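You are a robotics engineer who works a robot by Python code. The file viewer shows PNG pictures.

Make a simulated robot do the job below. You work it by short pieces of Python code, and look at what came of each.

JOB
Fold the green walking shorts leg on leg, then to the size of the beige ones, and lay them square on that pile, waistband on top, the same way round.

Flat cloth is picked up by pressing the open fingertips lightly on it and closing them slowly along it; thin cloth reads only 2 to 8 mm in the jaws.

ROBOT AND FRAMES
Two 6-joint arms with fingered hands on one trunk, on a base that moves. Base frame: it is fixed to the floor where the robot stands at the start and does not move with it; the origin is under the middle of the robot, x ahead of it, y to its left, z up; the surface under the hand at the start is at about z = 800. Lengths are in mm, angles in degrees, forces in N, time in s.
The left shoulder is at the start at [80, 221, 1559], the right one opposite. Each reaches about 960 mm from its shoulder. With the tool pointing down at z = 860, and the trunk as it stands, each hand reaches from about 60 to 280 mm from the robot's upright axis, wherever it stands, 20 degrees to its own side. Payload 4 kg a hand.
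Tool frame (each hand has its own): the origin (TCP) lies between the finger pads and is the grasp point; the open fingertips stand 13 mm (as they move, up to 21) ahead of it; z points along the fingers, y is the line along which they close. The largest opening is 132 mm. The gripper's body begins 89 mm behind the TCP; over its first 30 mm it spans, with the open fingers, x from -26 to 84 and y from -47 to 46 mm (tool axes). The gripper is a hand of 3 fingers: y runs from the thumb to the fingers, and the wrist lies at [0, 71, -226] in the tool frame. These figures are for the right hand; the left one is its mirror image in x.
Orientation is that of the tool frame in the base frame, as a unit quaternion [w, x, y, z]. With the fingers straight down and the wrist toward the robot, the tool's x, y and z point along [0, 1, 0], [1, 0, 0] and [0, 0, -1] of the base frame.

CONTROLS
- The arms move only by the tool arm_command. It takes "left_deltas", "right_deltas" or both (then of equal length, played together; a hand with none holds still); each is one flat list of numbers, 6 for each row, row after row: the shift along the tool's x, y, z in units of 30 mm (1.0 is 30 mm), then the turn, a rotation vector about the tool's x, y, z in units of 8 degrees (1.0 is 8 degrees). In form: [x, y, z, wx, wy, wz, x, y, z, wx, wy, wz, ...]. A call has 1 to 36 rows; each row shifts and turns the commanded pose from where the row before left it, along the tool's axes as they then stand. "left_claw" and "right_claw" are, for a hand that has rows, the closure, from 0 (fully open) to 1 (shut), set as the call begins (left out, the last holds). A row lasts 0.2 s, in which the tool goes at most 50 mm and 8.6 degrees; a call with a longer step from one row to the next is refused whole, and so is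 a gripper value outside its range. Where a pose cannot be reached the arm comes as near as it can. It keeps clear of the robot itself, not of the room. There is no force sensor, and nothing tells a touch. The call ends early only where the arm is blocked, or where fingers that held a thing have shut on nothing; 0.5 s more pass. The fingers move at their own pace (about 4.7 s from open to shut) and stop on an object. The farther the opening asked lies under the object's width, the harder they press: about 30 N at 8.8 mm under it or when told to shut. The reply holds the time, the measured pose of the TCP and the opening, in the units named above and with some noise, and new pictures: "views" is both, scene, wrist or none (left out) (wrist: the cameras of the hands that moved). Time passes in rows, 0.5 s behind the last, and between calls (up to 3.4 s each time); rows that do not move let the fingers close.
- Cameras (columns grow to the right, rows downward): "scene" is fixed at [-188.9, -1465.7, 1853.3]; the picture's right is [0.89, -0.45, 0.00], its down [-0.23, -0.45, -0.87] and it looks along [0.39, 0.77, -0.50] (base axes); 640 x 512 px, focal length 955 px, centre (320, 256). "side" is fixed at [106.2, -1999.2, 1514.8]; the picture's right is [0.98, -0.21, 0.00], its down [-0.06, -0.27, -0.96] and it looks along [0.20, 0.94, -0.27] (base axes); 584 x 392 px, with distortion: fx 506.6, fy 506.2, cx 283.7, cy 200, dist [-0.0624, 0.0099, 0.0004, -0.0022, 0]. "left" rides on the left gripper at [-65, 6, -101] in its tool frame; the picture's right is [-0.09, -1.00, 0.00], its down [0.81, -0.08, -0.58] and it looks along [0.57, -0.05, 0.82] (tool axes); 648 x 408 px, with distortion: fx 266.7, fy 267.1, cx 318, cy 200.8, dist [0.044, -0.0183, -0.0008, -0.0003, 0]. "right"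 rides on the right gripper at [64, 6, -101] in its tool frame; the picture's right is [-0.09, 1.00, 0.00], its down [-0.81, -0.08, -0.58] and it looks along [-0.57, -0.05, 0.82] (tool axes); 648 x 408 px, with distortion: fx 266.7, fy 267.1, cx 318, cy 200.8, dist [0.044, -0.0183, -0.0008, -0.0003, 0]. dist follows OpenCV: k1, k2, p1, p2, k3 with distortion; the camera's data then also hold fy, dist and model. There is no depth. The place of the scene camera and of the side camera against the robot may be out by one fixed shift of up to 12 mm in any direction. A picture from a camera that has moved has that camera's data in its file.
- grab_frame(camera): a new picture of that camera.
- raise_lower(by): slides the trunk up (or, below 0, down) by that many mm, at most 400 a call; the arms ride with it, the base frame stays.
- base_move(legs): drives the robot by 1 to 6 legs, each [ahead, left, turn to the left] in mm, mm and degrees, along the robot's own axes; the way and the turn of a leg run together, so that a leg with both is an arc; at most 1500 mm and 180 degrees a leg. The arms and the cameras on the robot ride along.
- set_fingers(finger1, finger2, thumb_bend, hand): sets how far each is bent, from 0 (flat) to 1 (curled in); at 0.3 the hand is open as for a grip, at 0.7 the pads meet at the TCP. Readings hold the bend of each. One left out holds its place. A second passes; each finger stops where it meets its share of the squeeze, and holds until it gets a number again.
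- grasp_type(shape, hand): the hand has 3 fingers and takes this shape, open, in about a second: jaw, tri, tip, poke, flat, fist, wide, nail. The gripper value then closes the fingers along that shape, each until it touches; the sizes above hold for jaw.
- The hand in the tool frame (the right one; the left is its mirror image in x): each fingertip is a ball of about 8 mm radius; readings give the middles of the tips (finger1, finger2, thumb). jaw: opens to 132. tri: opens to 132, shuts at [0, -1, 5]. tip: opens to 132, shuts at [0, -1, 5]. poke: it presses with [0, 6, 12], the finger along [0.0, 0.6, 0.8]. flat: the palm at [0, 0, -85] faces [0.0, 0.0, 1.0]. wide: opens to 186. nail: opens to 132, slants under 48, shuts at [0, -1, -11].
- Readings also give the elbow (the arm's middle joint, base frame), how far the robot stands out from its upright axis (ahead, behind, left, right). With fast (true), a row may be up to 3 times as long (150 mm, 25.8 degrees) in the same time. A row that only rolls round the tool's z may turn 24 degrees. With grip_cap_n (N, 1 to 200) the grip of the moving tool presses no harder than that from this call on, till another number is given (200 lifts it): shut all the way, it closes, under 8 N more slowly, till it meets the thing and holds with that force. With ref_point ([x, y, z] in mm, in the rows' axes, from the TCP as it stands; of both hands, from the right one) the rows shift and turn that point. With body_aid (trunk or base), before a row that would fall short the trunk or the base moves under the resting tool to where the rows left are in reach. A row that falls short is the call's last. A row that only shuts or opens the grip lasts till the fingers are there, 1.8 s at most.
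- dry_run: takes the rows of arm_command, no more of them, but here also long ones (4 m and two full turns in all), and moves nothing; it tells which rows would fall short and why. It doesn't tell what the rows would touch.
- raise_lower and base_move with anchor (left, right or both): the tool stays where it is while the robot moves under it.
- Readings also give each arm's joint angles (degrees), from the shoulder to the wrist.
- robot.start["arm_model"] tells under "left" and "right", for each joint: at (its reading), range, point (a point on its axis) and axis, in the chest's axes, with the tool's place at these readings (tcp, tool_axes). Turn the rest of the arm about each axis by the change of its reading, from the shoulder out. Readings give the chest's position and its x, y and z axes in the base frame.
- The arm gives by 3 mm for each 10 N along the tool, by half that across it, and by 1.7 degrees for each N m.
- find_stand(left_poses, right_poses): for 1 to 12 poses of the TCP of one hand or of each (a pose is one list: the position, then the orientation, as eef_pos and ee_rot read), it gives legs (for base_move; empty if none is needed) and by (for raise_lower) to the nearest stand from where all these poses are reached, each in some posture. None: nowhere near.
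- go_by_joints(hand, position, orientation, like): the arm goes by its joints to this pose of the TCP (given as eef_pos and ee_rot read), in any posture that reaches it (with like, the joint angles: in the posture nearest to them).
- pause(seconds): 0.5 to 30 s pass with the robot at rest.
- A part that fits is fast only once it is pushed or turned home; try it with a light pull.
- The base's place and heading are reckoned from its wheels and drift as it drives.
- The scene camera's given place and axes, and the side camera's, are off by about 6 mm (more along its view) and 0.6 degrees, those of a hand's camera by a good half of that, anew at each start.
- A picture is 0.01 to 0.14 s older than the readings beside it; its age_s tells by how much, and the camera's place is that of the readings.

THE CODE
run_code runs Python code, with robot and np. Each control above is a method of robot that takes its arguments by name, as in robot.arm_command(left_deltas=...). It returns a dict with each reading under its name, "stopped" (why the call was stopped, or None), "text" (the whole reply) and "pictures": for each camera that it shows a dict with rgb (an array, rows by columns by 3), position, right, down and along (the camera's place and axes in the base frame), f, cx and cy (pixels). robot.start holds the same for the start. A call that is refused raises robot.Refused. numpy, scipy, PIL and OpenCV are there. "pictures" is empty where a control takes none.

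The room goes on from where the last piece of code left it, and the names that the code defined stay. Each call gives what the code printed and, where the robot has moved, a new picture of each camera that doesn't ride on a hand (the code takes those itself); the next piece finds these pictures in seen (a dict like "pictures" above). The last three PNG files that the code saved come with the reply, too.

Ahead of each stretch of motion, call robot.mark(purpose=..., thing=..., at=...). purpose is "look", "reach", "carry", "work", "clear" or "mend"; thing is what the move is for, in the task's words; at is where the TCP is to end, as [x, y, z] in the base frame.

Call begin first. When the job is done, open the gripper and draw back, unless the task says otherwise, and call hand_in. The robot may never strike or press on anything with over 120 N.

Request:
begin()

```text
The code runs in /workdir/runs/start0.
time_s: 0.0
left_eef_pos: [600.1, 220.7, 941.7]
left_ee_rot: [-0.001, 0.707, 0.707, -0.001]
left_finger_gap: 132.0
left_shape: jaw
left_bend: [0.3, 0.3, 0.3]
left_fingertips: [[-11.7, 74.2, 4.9], [12.4, 74.4, 4.3], [-0.1, -74.4, 4.5]]
left_joint angles: [0.0, 38.8, 0.0, 36.9, 0.0, -115.7, 0.0]
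left_elbow: [345.0, 221.0, 1291.0]
right_eef_pos: [600.3, -220.8, 942.5]
right_ee_rot: [-0.001, 0.707, 0.707, -0.001]
right_finger_gap: 132.0
right_shape: jaw
right_bend: [0.3, 0.3, 0.3]
right_fingertips: [[12.4, 74.2, 5.2], [-12.0, 74.3, 5.3], [0.6, -74.7, 3.5]]
right_joint angles: [0.0, 38.8, 0.0, 37.1, 0.0, -115.8, 0.0]
right_elbow: [345.0, -221.0, 1291.0]
trunk travel left (down, up): [-811.0, 29.0]
robot x, y, heading: [-0.4, -0.1, 0.1]
stands out: [730.0, 290.0, 290.0, 290.0]
chest position: [5.6, 0.0, 1558.6]
chest axes: [[1.0, 0.0, -0.0036], [0.0, 1.0, 0.0], [0.0036, 0.0, 1.0]]
at 0 s; pictures: scene, side
```

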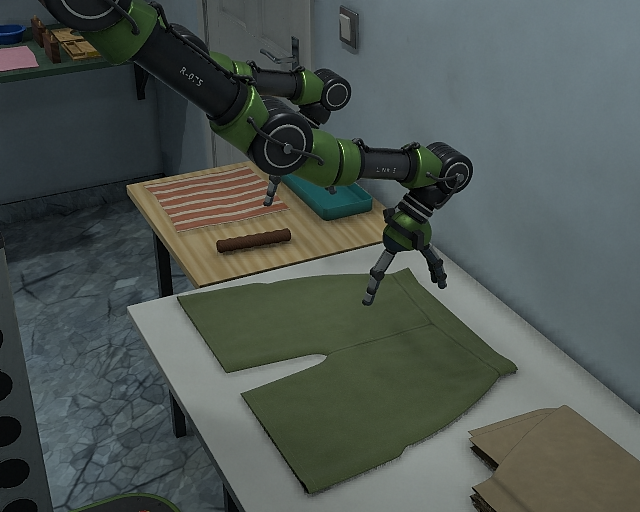

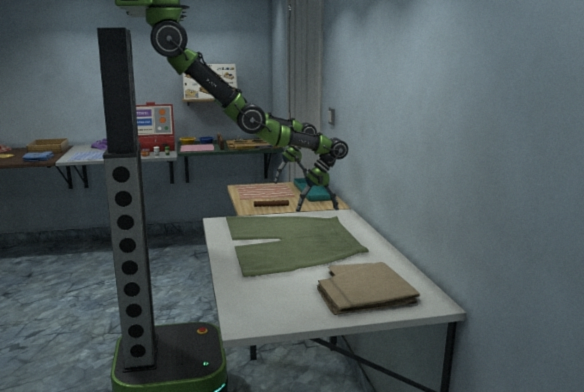

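```python
from PIL import Image
import cv2, json
print(robot.start.keys())
print(robot.start['arm_model'])
P={}
for c in ['scene','side','left','right']:
    r=robot.grab_frame(camera=c)
    print(r.keys() if c=='scene' else '')
    p=r['pictures'][c]; P[c]=p
    print(c,{k:v for k,v in p.items() if k!='rgb'})
Image.fromarray(P['scene']['rgb']).resize((1920,1536),Image.LANCZOS).save('a.png')
Image.fromarray(P['left']['rgb']).resize((1296,816),Image.LANCZOS).save('l.png')
Image.fromarray(P['right']['rgb']).resize((1296,816),Image.LANCZOS).save('r.png')
```

```text
dict_keys(['stopped', 'text', 'time_s', 'left_eef_pos', 'left_ee_rot', 'left_finger_gap', 'left_shape', 'left_bend', 'left_fingertips', 'left_joint angles', 'left_elbow', 'right_eef_pos', 'right_ee_rot', 'right_finger_gap', 'right_shape', 'right_bend', 'right_fingertips', 'right_joint angles', 'right_elbow', 'trunk travel left (down, up)', 'robot x, y, heading', 'stands out', 'chest position', 'chest axes', 'pictures', 'arm_model'])
{'left': {'at': [-0.02, 38.84, 0.0, 36.94, -0.02, -115.67, -0.01], 'range': [[-107.0, 107.0], [-66.0, 124.0], [0.0, 0.0], [2.0, 147.0], [-164.0, 164.0], [-115.0, 115.0], [-172.0, 172.0]], 'point': [[74.0, 220.8, 104.0], [74.4, 220.8, 0.4], [145.3, 220.8, -87.0], [340.1, 220.7, -266.9], [437.1, 220.7, -330.2], [662.8, 220.6, -386.5], [618.1, 220.6, -440.4]], 'axis': [[-0.0036, 0.0, 1.0], [-0.0004, -1.0, 0.0], [0.0, 0.0, 0.0], [-0.0004, -1.0, 0.0], [-0.9703, 0.0004, 0.2421], [-0.0005, -1.0, -0.0003], [0.6385, -0.0005, 0.7696]], 'slides': [False, False, False, False, False, False, False], 'tcp': [593.3, 220.7, -612.5], 'tool_axes': [[0.0006, 1.0, 0.0002], [1.0, -0.0006, 0.0056], [0.0056, 0.0002, -1.0]]}, 'right': {'at': [-0.01, 38.85, 0.0, 37.08, -0.02, -115.82, 0.01], 'range': [[-107.0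, 107.0], [-66.0, 124.0], [0.0, 0.0], [2.0, 147.0], [-164.0, 164.0], [-115.0, 115.0], [-172.0, 172.0]], 'point': [[74.0, -220.8, 104.0], [74.4, -220.8, 0.4], [145.3, -220.8, -87.0], [340.1, -220.8, -266.9], [437.3, -220.7, -330.0], [663.1, -220.7, -385.7], [618.4, -220.7, -439.6]], 'axis': [[0.0036, 0.0, -1.0], [0.0002, -1.0, 0.0], [0.0, 0.0, 0.0], [0.0002, -1.0, 0.0], [0.9708, 0.0002, -0.2397], [0.0003, -1.0, 0.0003], [-0.6387, -0.0004, -0.7695]], 'slides': [False, False, False, False, False, False, False], 'tcp': [593.6, -220.8, -611.7], 'tool_axes': [[-0.0001, 1.0, -0.0005], [1.0, 0.0001, 0.0054], [0.0054, -0.0005, -1.0]]}}
dict_keys(['stopped', 'text', 'taken', 'pictures'])
scene {'position': array([ -188.9, -1465.7,  1853.3]), 'right': array([ 0.892 , -0.4519,  0.    ]), 'down': array([-0.2262, -0.4465, -0.8657]), 'along': array([ 0.3913,  0.7723, -0.5005]), 'f': 955.4, 'cx': 320.0, 'cy': 256.0, 'age_s': 0.078}

side {'position': array([  106.2, -1999.2,  1514.8]), 'right': array([ 0.978 , -0.2085,  0.    ]), 'down': array([-0.057 , -0.2672, -0.962 ]), 'along': array([ 0.2006,  0.9408, -0.2732]), 'f': 506.6, 'cx': 283.7, 'cy': 200.0, 'fy': 506.2, 'dist': array([-0.0624,  0.0099,  0.0004, -0.0022,  0.    ]), 'model': 'radial', 'age_s': 0.088}

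left {'position': array([ 607. ,  155.9, 1042.3]), 'right': array([-0.9958, -0.0915,  0.0012]), 'down': array([-0.0742,  0.8146,  0.5752]), 'along': array([-0.0536,  0.5727, -0.818 ]), 'f': 266.7, 'cx': 318.0, 'cy': 200.8, 'fy': 267.1, 'dist': array([ 0.044 , -0.0183, -0.0008, -0.0003,  0.    ]), 'model': 'radial', 'age_s': 0.084}

right {'position': array([ 606.4, -156.7, 1043.1]), 'right': array([ 0.9956, -0.0935, -0.0015]), 'down': array([-0.0756, -0.8143,  0.5755]), 'along': array([-0.055 , -0.5729, -0.8177]), 'f': 266.7, 'cx': 318.0, 'cy': 200.8, 'fy': 267.1, 'dist': array([ 0.044 , -0.0183, -0.0008, -0.0003,  0.    ]), 'model': 'radial', 'age_s': 0.067}
at 0 s; pictures: a.png, l.png, r.png
```

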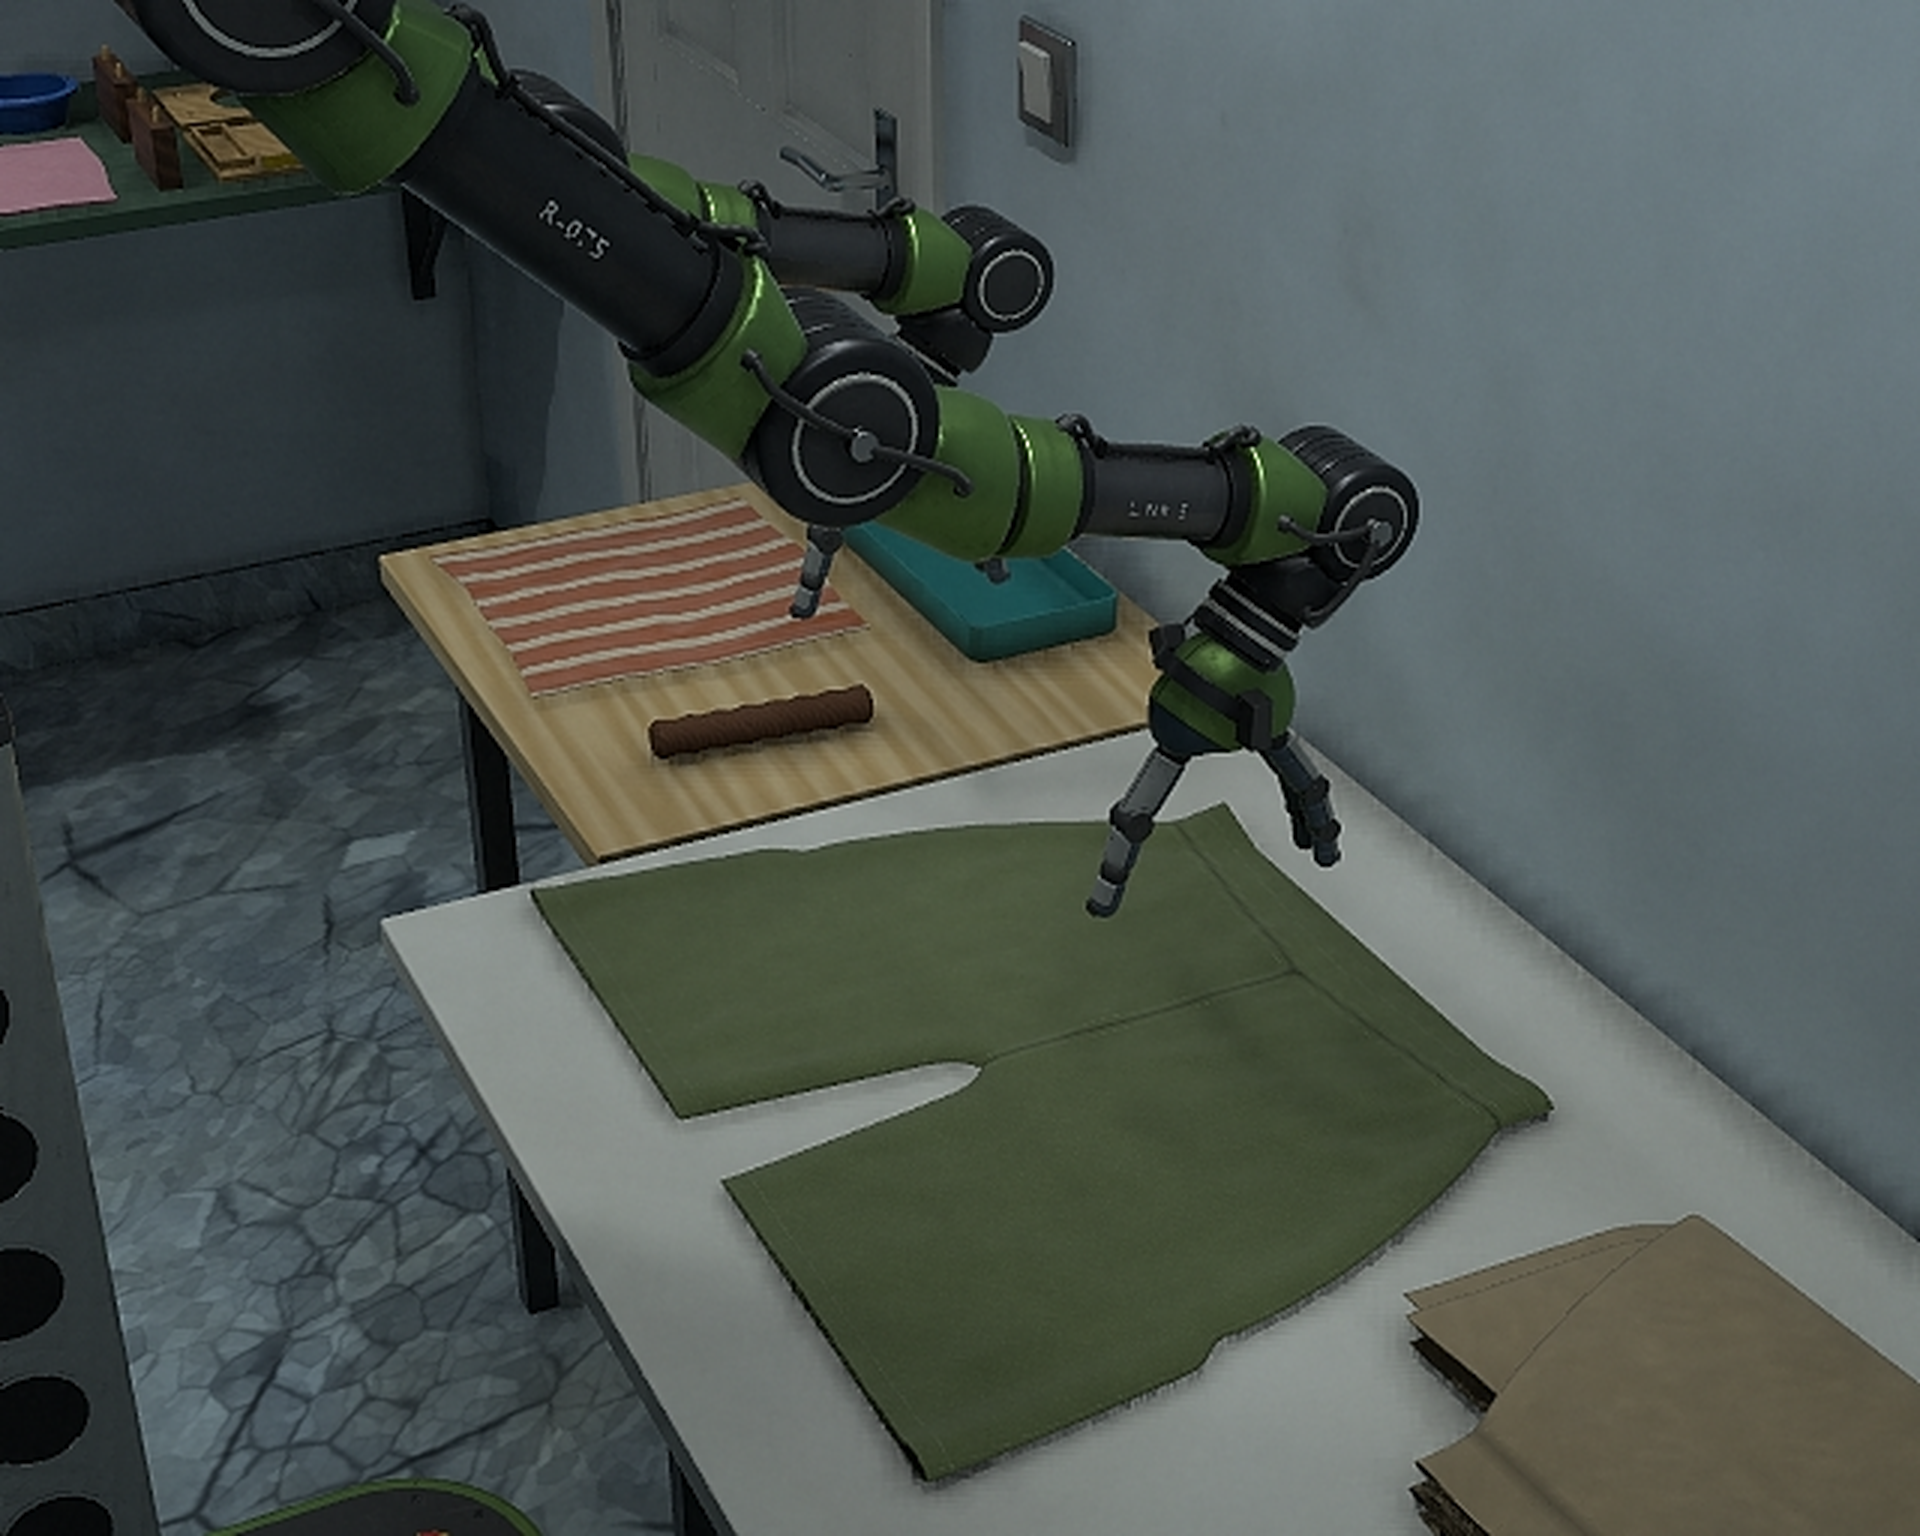

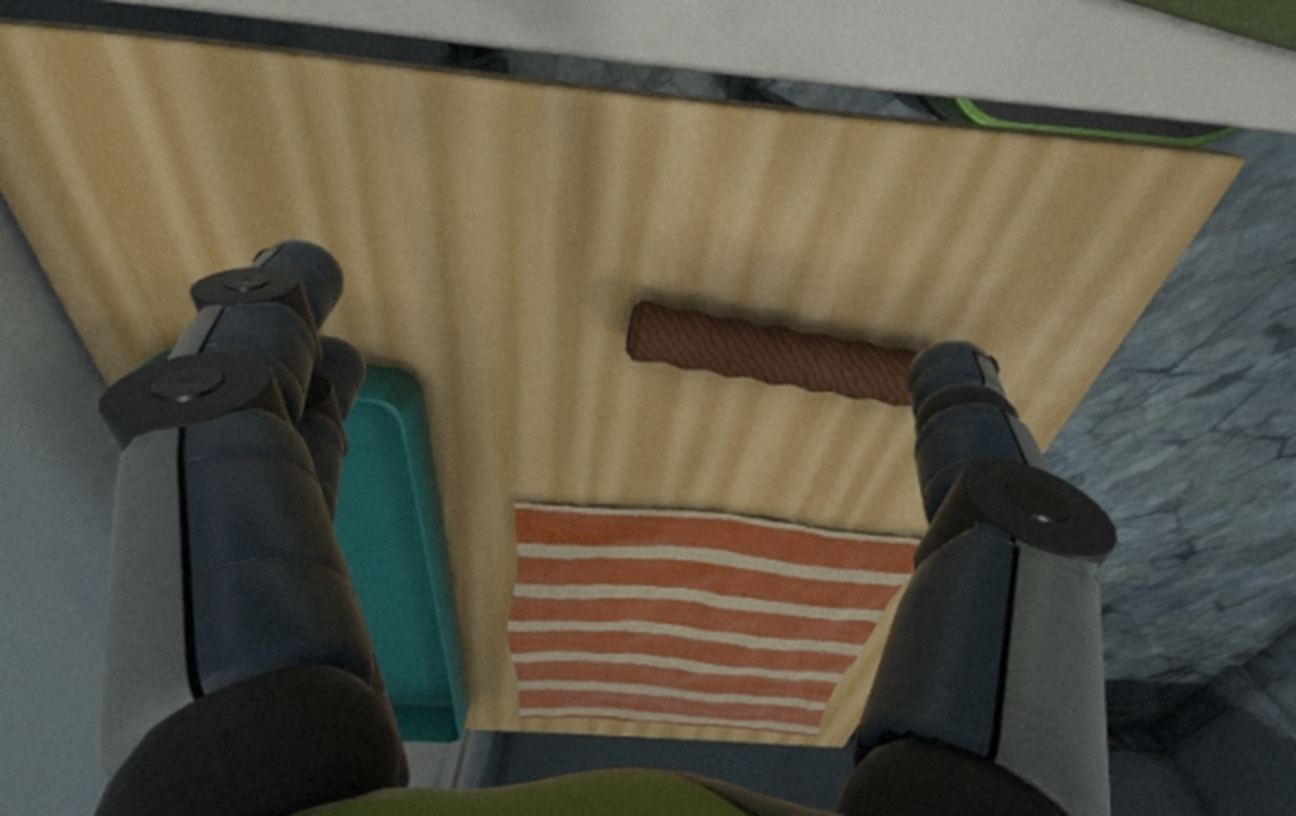

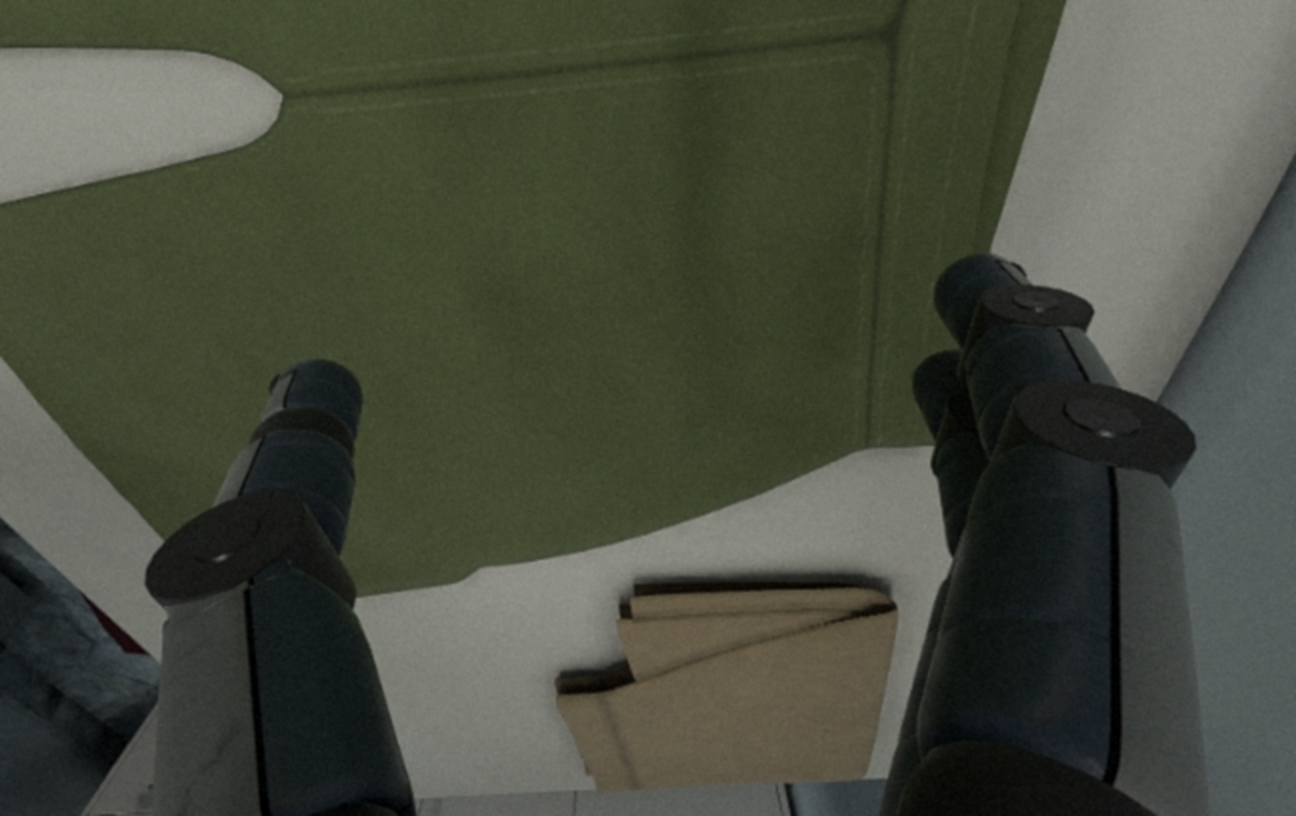

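```python
from PIL import ImageDraw
def proj(p,X):
    X=np.atleast_2d(np.array(X,float))
    d=X-p['position']
    z=d@p['along']; x=d@p['right']/z; y=d@p['down']/z
    if 'dist' in p:
        k1,k2,p1,p2,k3=p['dist']; r2=x*x+y*y
        rad=1+k1*r2+k2*r2**2+k3*r2**3
        xd=x*rad+2*p1*x*y+p2*(r2+2*x*x); yd=y*rad+p1*(r2+2*y*y)+2*p2*x*y
        bad=(r2>2.6)
        x,y=xd,yd
    else: bad=np.zeros(len(z),bool)
    u=p['cx']+p['f']*x; v=p['cy']+p.get('fy',p['f'])*y
    u[(z<=0)|bad]=-1e4
    return np.stack([u,v],1)
def ray(p,u,v):
    x=(u-p['cx'])/p['f']; y=(v-p['cy'])/p.get('fy',p['f'])
    if 'dist' in p:
        K=np.eye(3)
        q=cv2.undistortPointsIter(np.array([[[x,y]]],float),K,np.array(p['dist'],float),None,None,(cv2.TERM_CRITERIA_COUNT,50,0))
        x,y=q[0,0]
    d=p['along']+x*p['right']+y*p['down']
    return d/np.linalg.norm(d)
def back(p,u,v,z=800):
    d=ray(p,u,v); t=(z-p['position'][2])/d[2]
    return p['position']+t*d
def tri(obs):
    A=np.zeros((3,3));b=np.zeros(3)
    for p,u,v in obs:
        d=ray(p,u,v);M=np.eye(3)-np.outer(d,d);A+=M;b+=M@p['position']
    X=np.linalg.solve(A,b)
    return X,[np.linalg.norm(np.cross(X-p['position'],ray(p,u,v))) for p,u,v in obs]
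def top(p,z=800,xr=(100,950),yr=(-1100,200),s=1.2,gain=1.6,grid=True):
    # picture up = +x, picture left = +y
    W=int((yr[1]-yr[0])*s);H=int((xr[1]-xr[0])*s)
    yy=yr[1]-(np.arange(W)+.5)/s; xx=xr[1]-(np.arange(H)+.5)/s
    Y,X=np.meshgrid(yy,xx)
    uv=proj(p,np.stack([X.ravel(),Y.ravel(),np.full(X.size,z)],1)).astype(np.float32)
    im=cv2.remap(p['rgb'],uv[:,0].reshape(H,W),uv[:,1].reshape(H,W),cv2.INTER_CUBIC)
    im=Image.fromarray(np.clip(im*float(gain),0,255).astype(np.uint8))
    d=ImageDraw.Draw(im)
    if grid:
        for x in range(int(np.ceil(xr[0]/50)*50),xr[1],50):
            for y in range(int(np.ceil(yr[0]/50)*50),yr[1],50):
                u=(yr[1]-y)*s;v=(xr[1]-x)*s
                L=4 if (x%100==0 and y%100==0) else 1.5
                d.line([u-L,v,u+L,v],fill=(255,0,0));d.line([u,v-L,u,v+L],fill=(255,0,0))
        for x in range(int(np.ceil(xr[0]/100)*100),xr[1],100): d.text((2,(xr[1]-x)*s-5),str(x),fill=(255,255,0))
        for y in range(int(np.ceil(yr[0]/100)*100),yr[1],100): d.text(((yr[1]-y)*s-10,2),str(y),fill=(255,255,0))
    return im
def avg(cam,n=6):
    ps=[robot.grab_frame(camera=cam)['pictures'][cam] for _ in range(n)]
    p=dict(ps[-1]); p['rgb']=np.mean([q['rgb'].astype(float) for q in ps],0).round().astype(np.uint8)
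    return p
def zoom(p,box,s,gain=1.6):
    im=Image.fromarray(np.clip(p['rgb']*float(gain),0,255).astype(np.uint8)).crop(box)
    im=im.resize((im.width*s,im.height*s),Image.BICUBIC)
    d=ImageDraw.Draw(im)
    for u in range(-(-box[0]//20)*20,box[2],20):
        d.line([(u-box[0]+.5)*s,0,(u-box[0]+.5)*s,8],fill=(255,255,0)); d.text(((u-box[0])*s,10),str(u),fill=(255,255,0))
    for v in range(-(-box[1]//20)*20,box[3],20):
        d.line([0,(v-box[1]+.5)*s,8,(v-box[1]+.5)*s],fill=(255,255,0)); d.text((10,(v-box[1])*s),str(v),fill=(255,255,0))
    return im
P0={c:avg(c) for c in ['scene','side','left','right']}
top(P0['scene']).save('a.png'); top(P0['side'],yr=(-1100,200)).save('b.png'); zoom(P0['side'],(190,190,480,350),6).save('c.png')
```

```text
at 0 s; pictures: a.png, b.png, c.png
```

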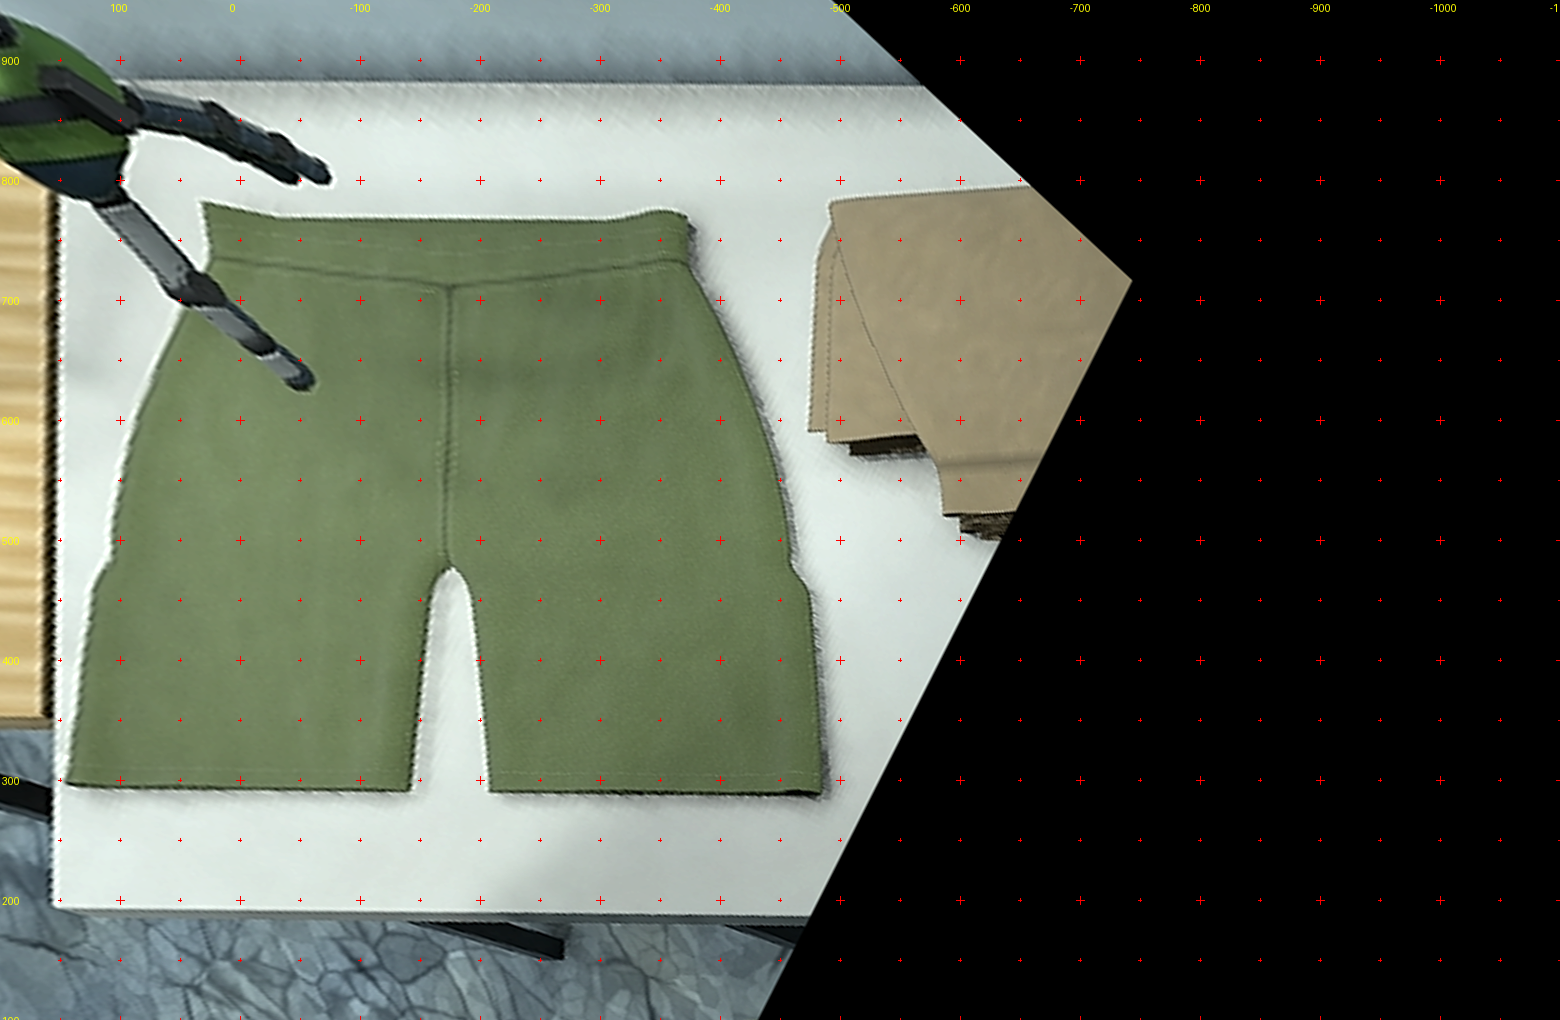

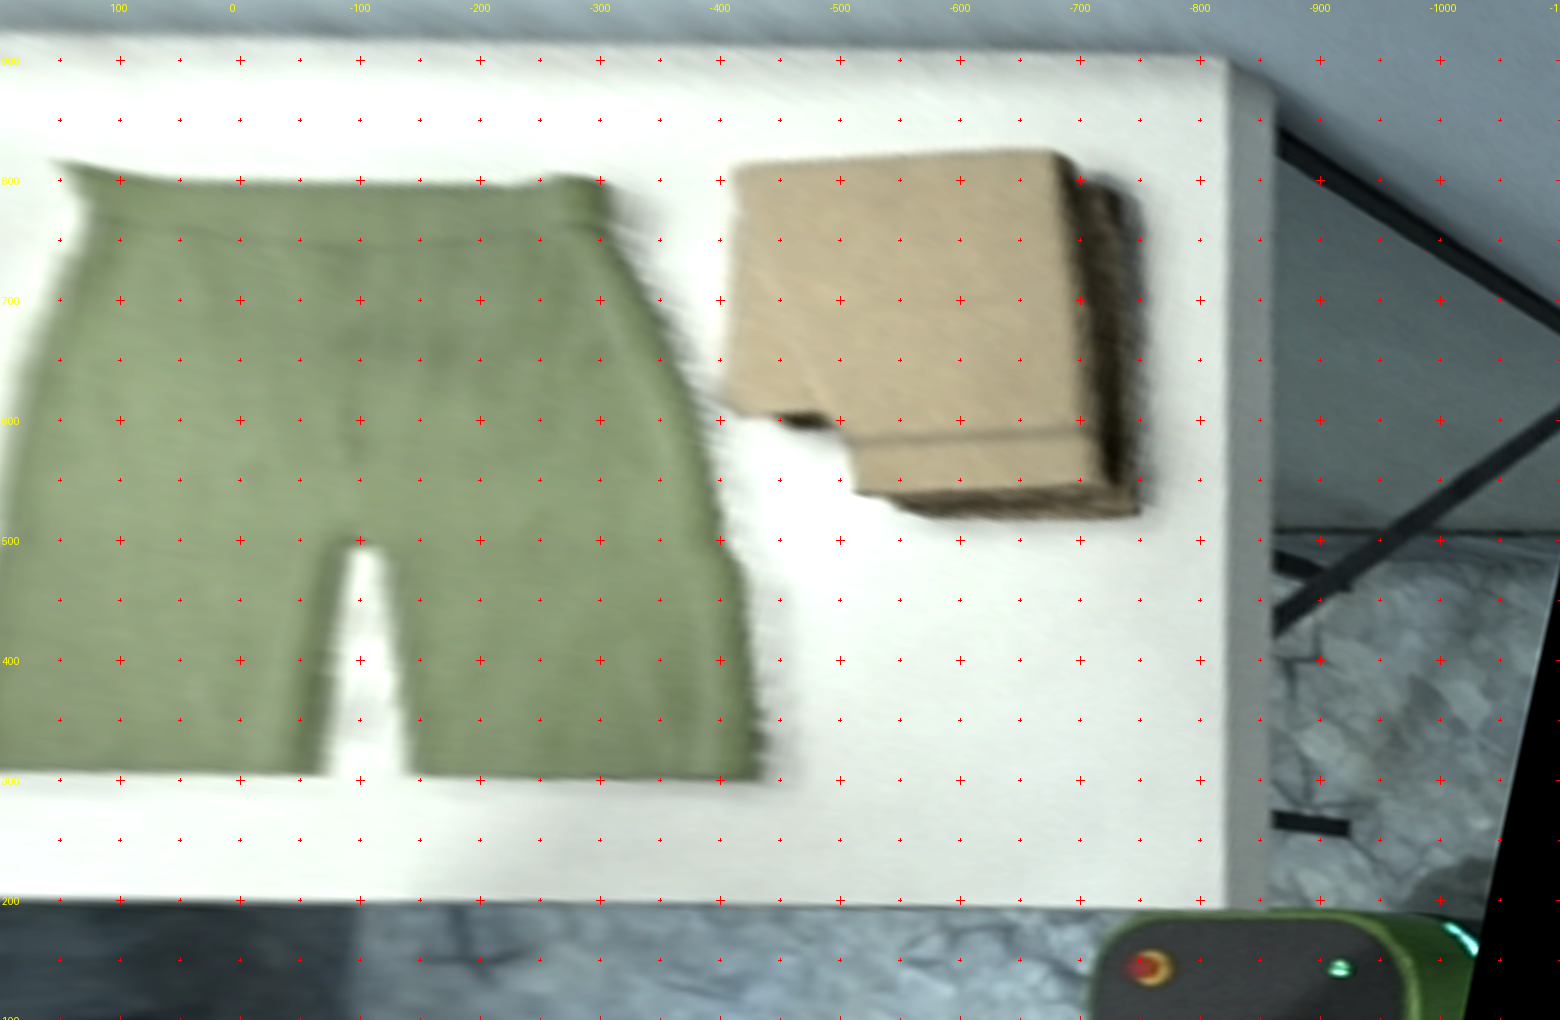

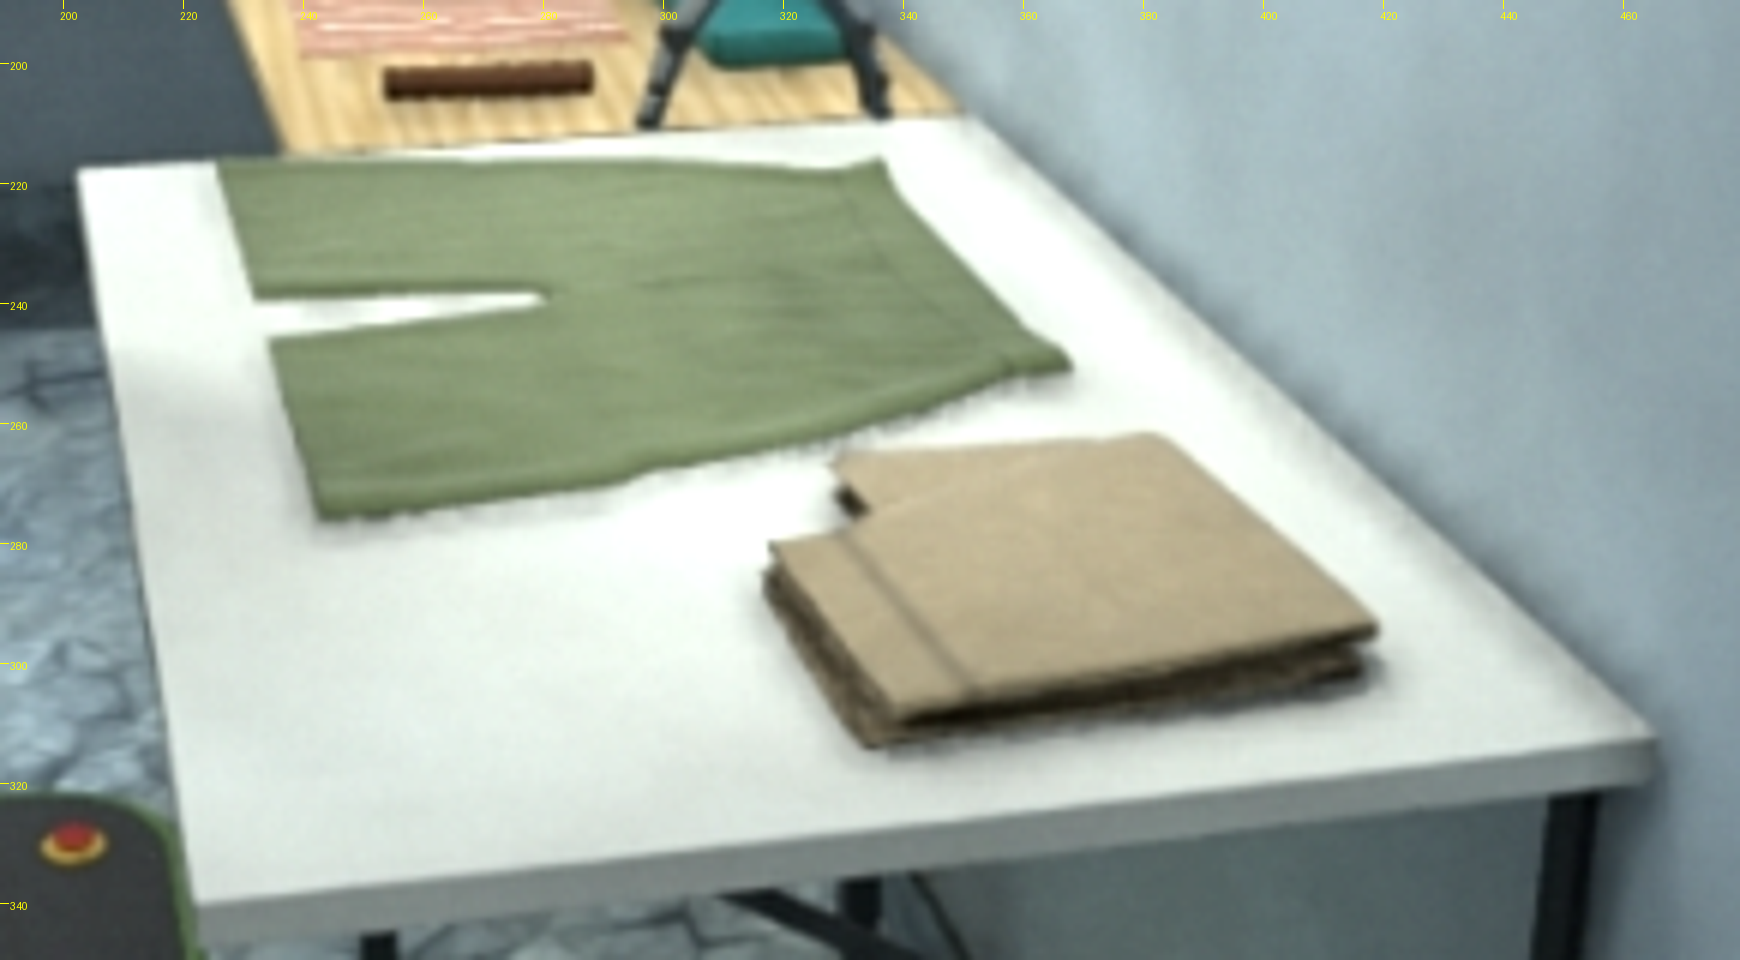

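```python
zoom(P0['scene'],(320,230,640,512),5).save('a.png')
zoom(P0['right'],(220,180,500,408),6,gain=2).save('b.png')
top(P0['right'],gain=2).save('c.png')
```

```text
at 0 s; pictures: a.png, b.png, c.png
```

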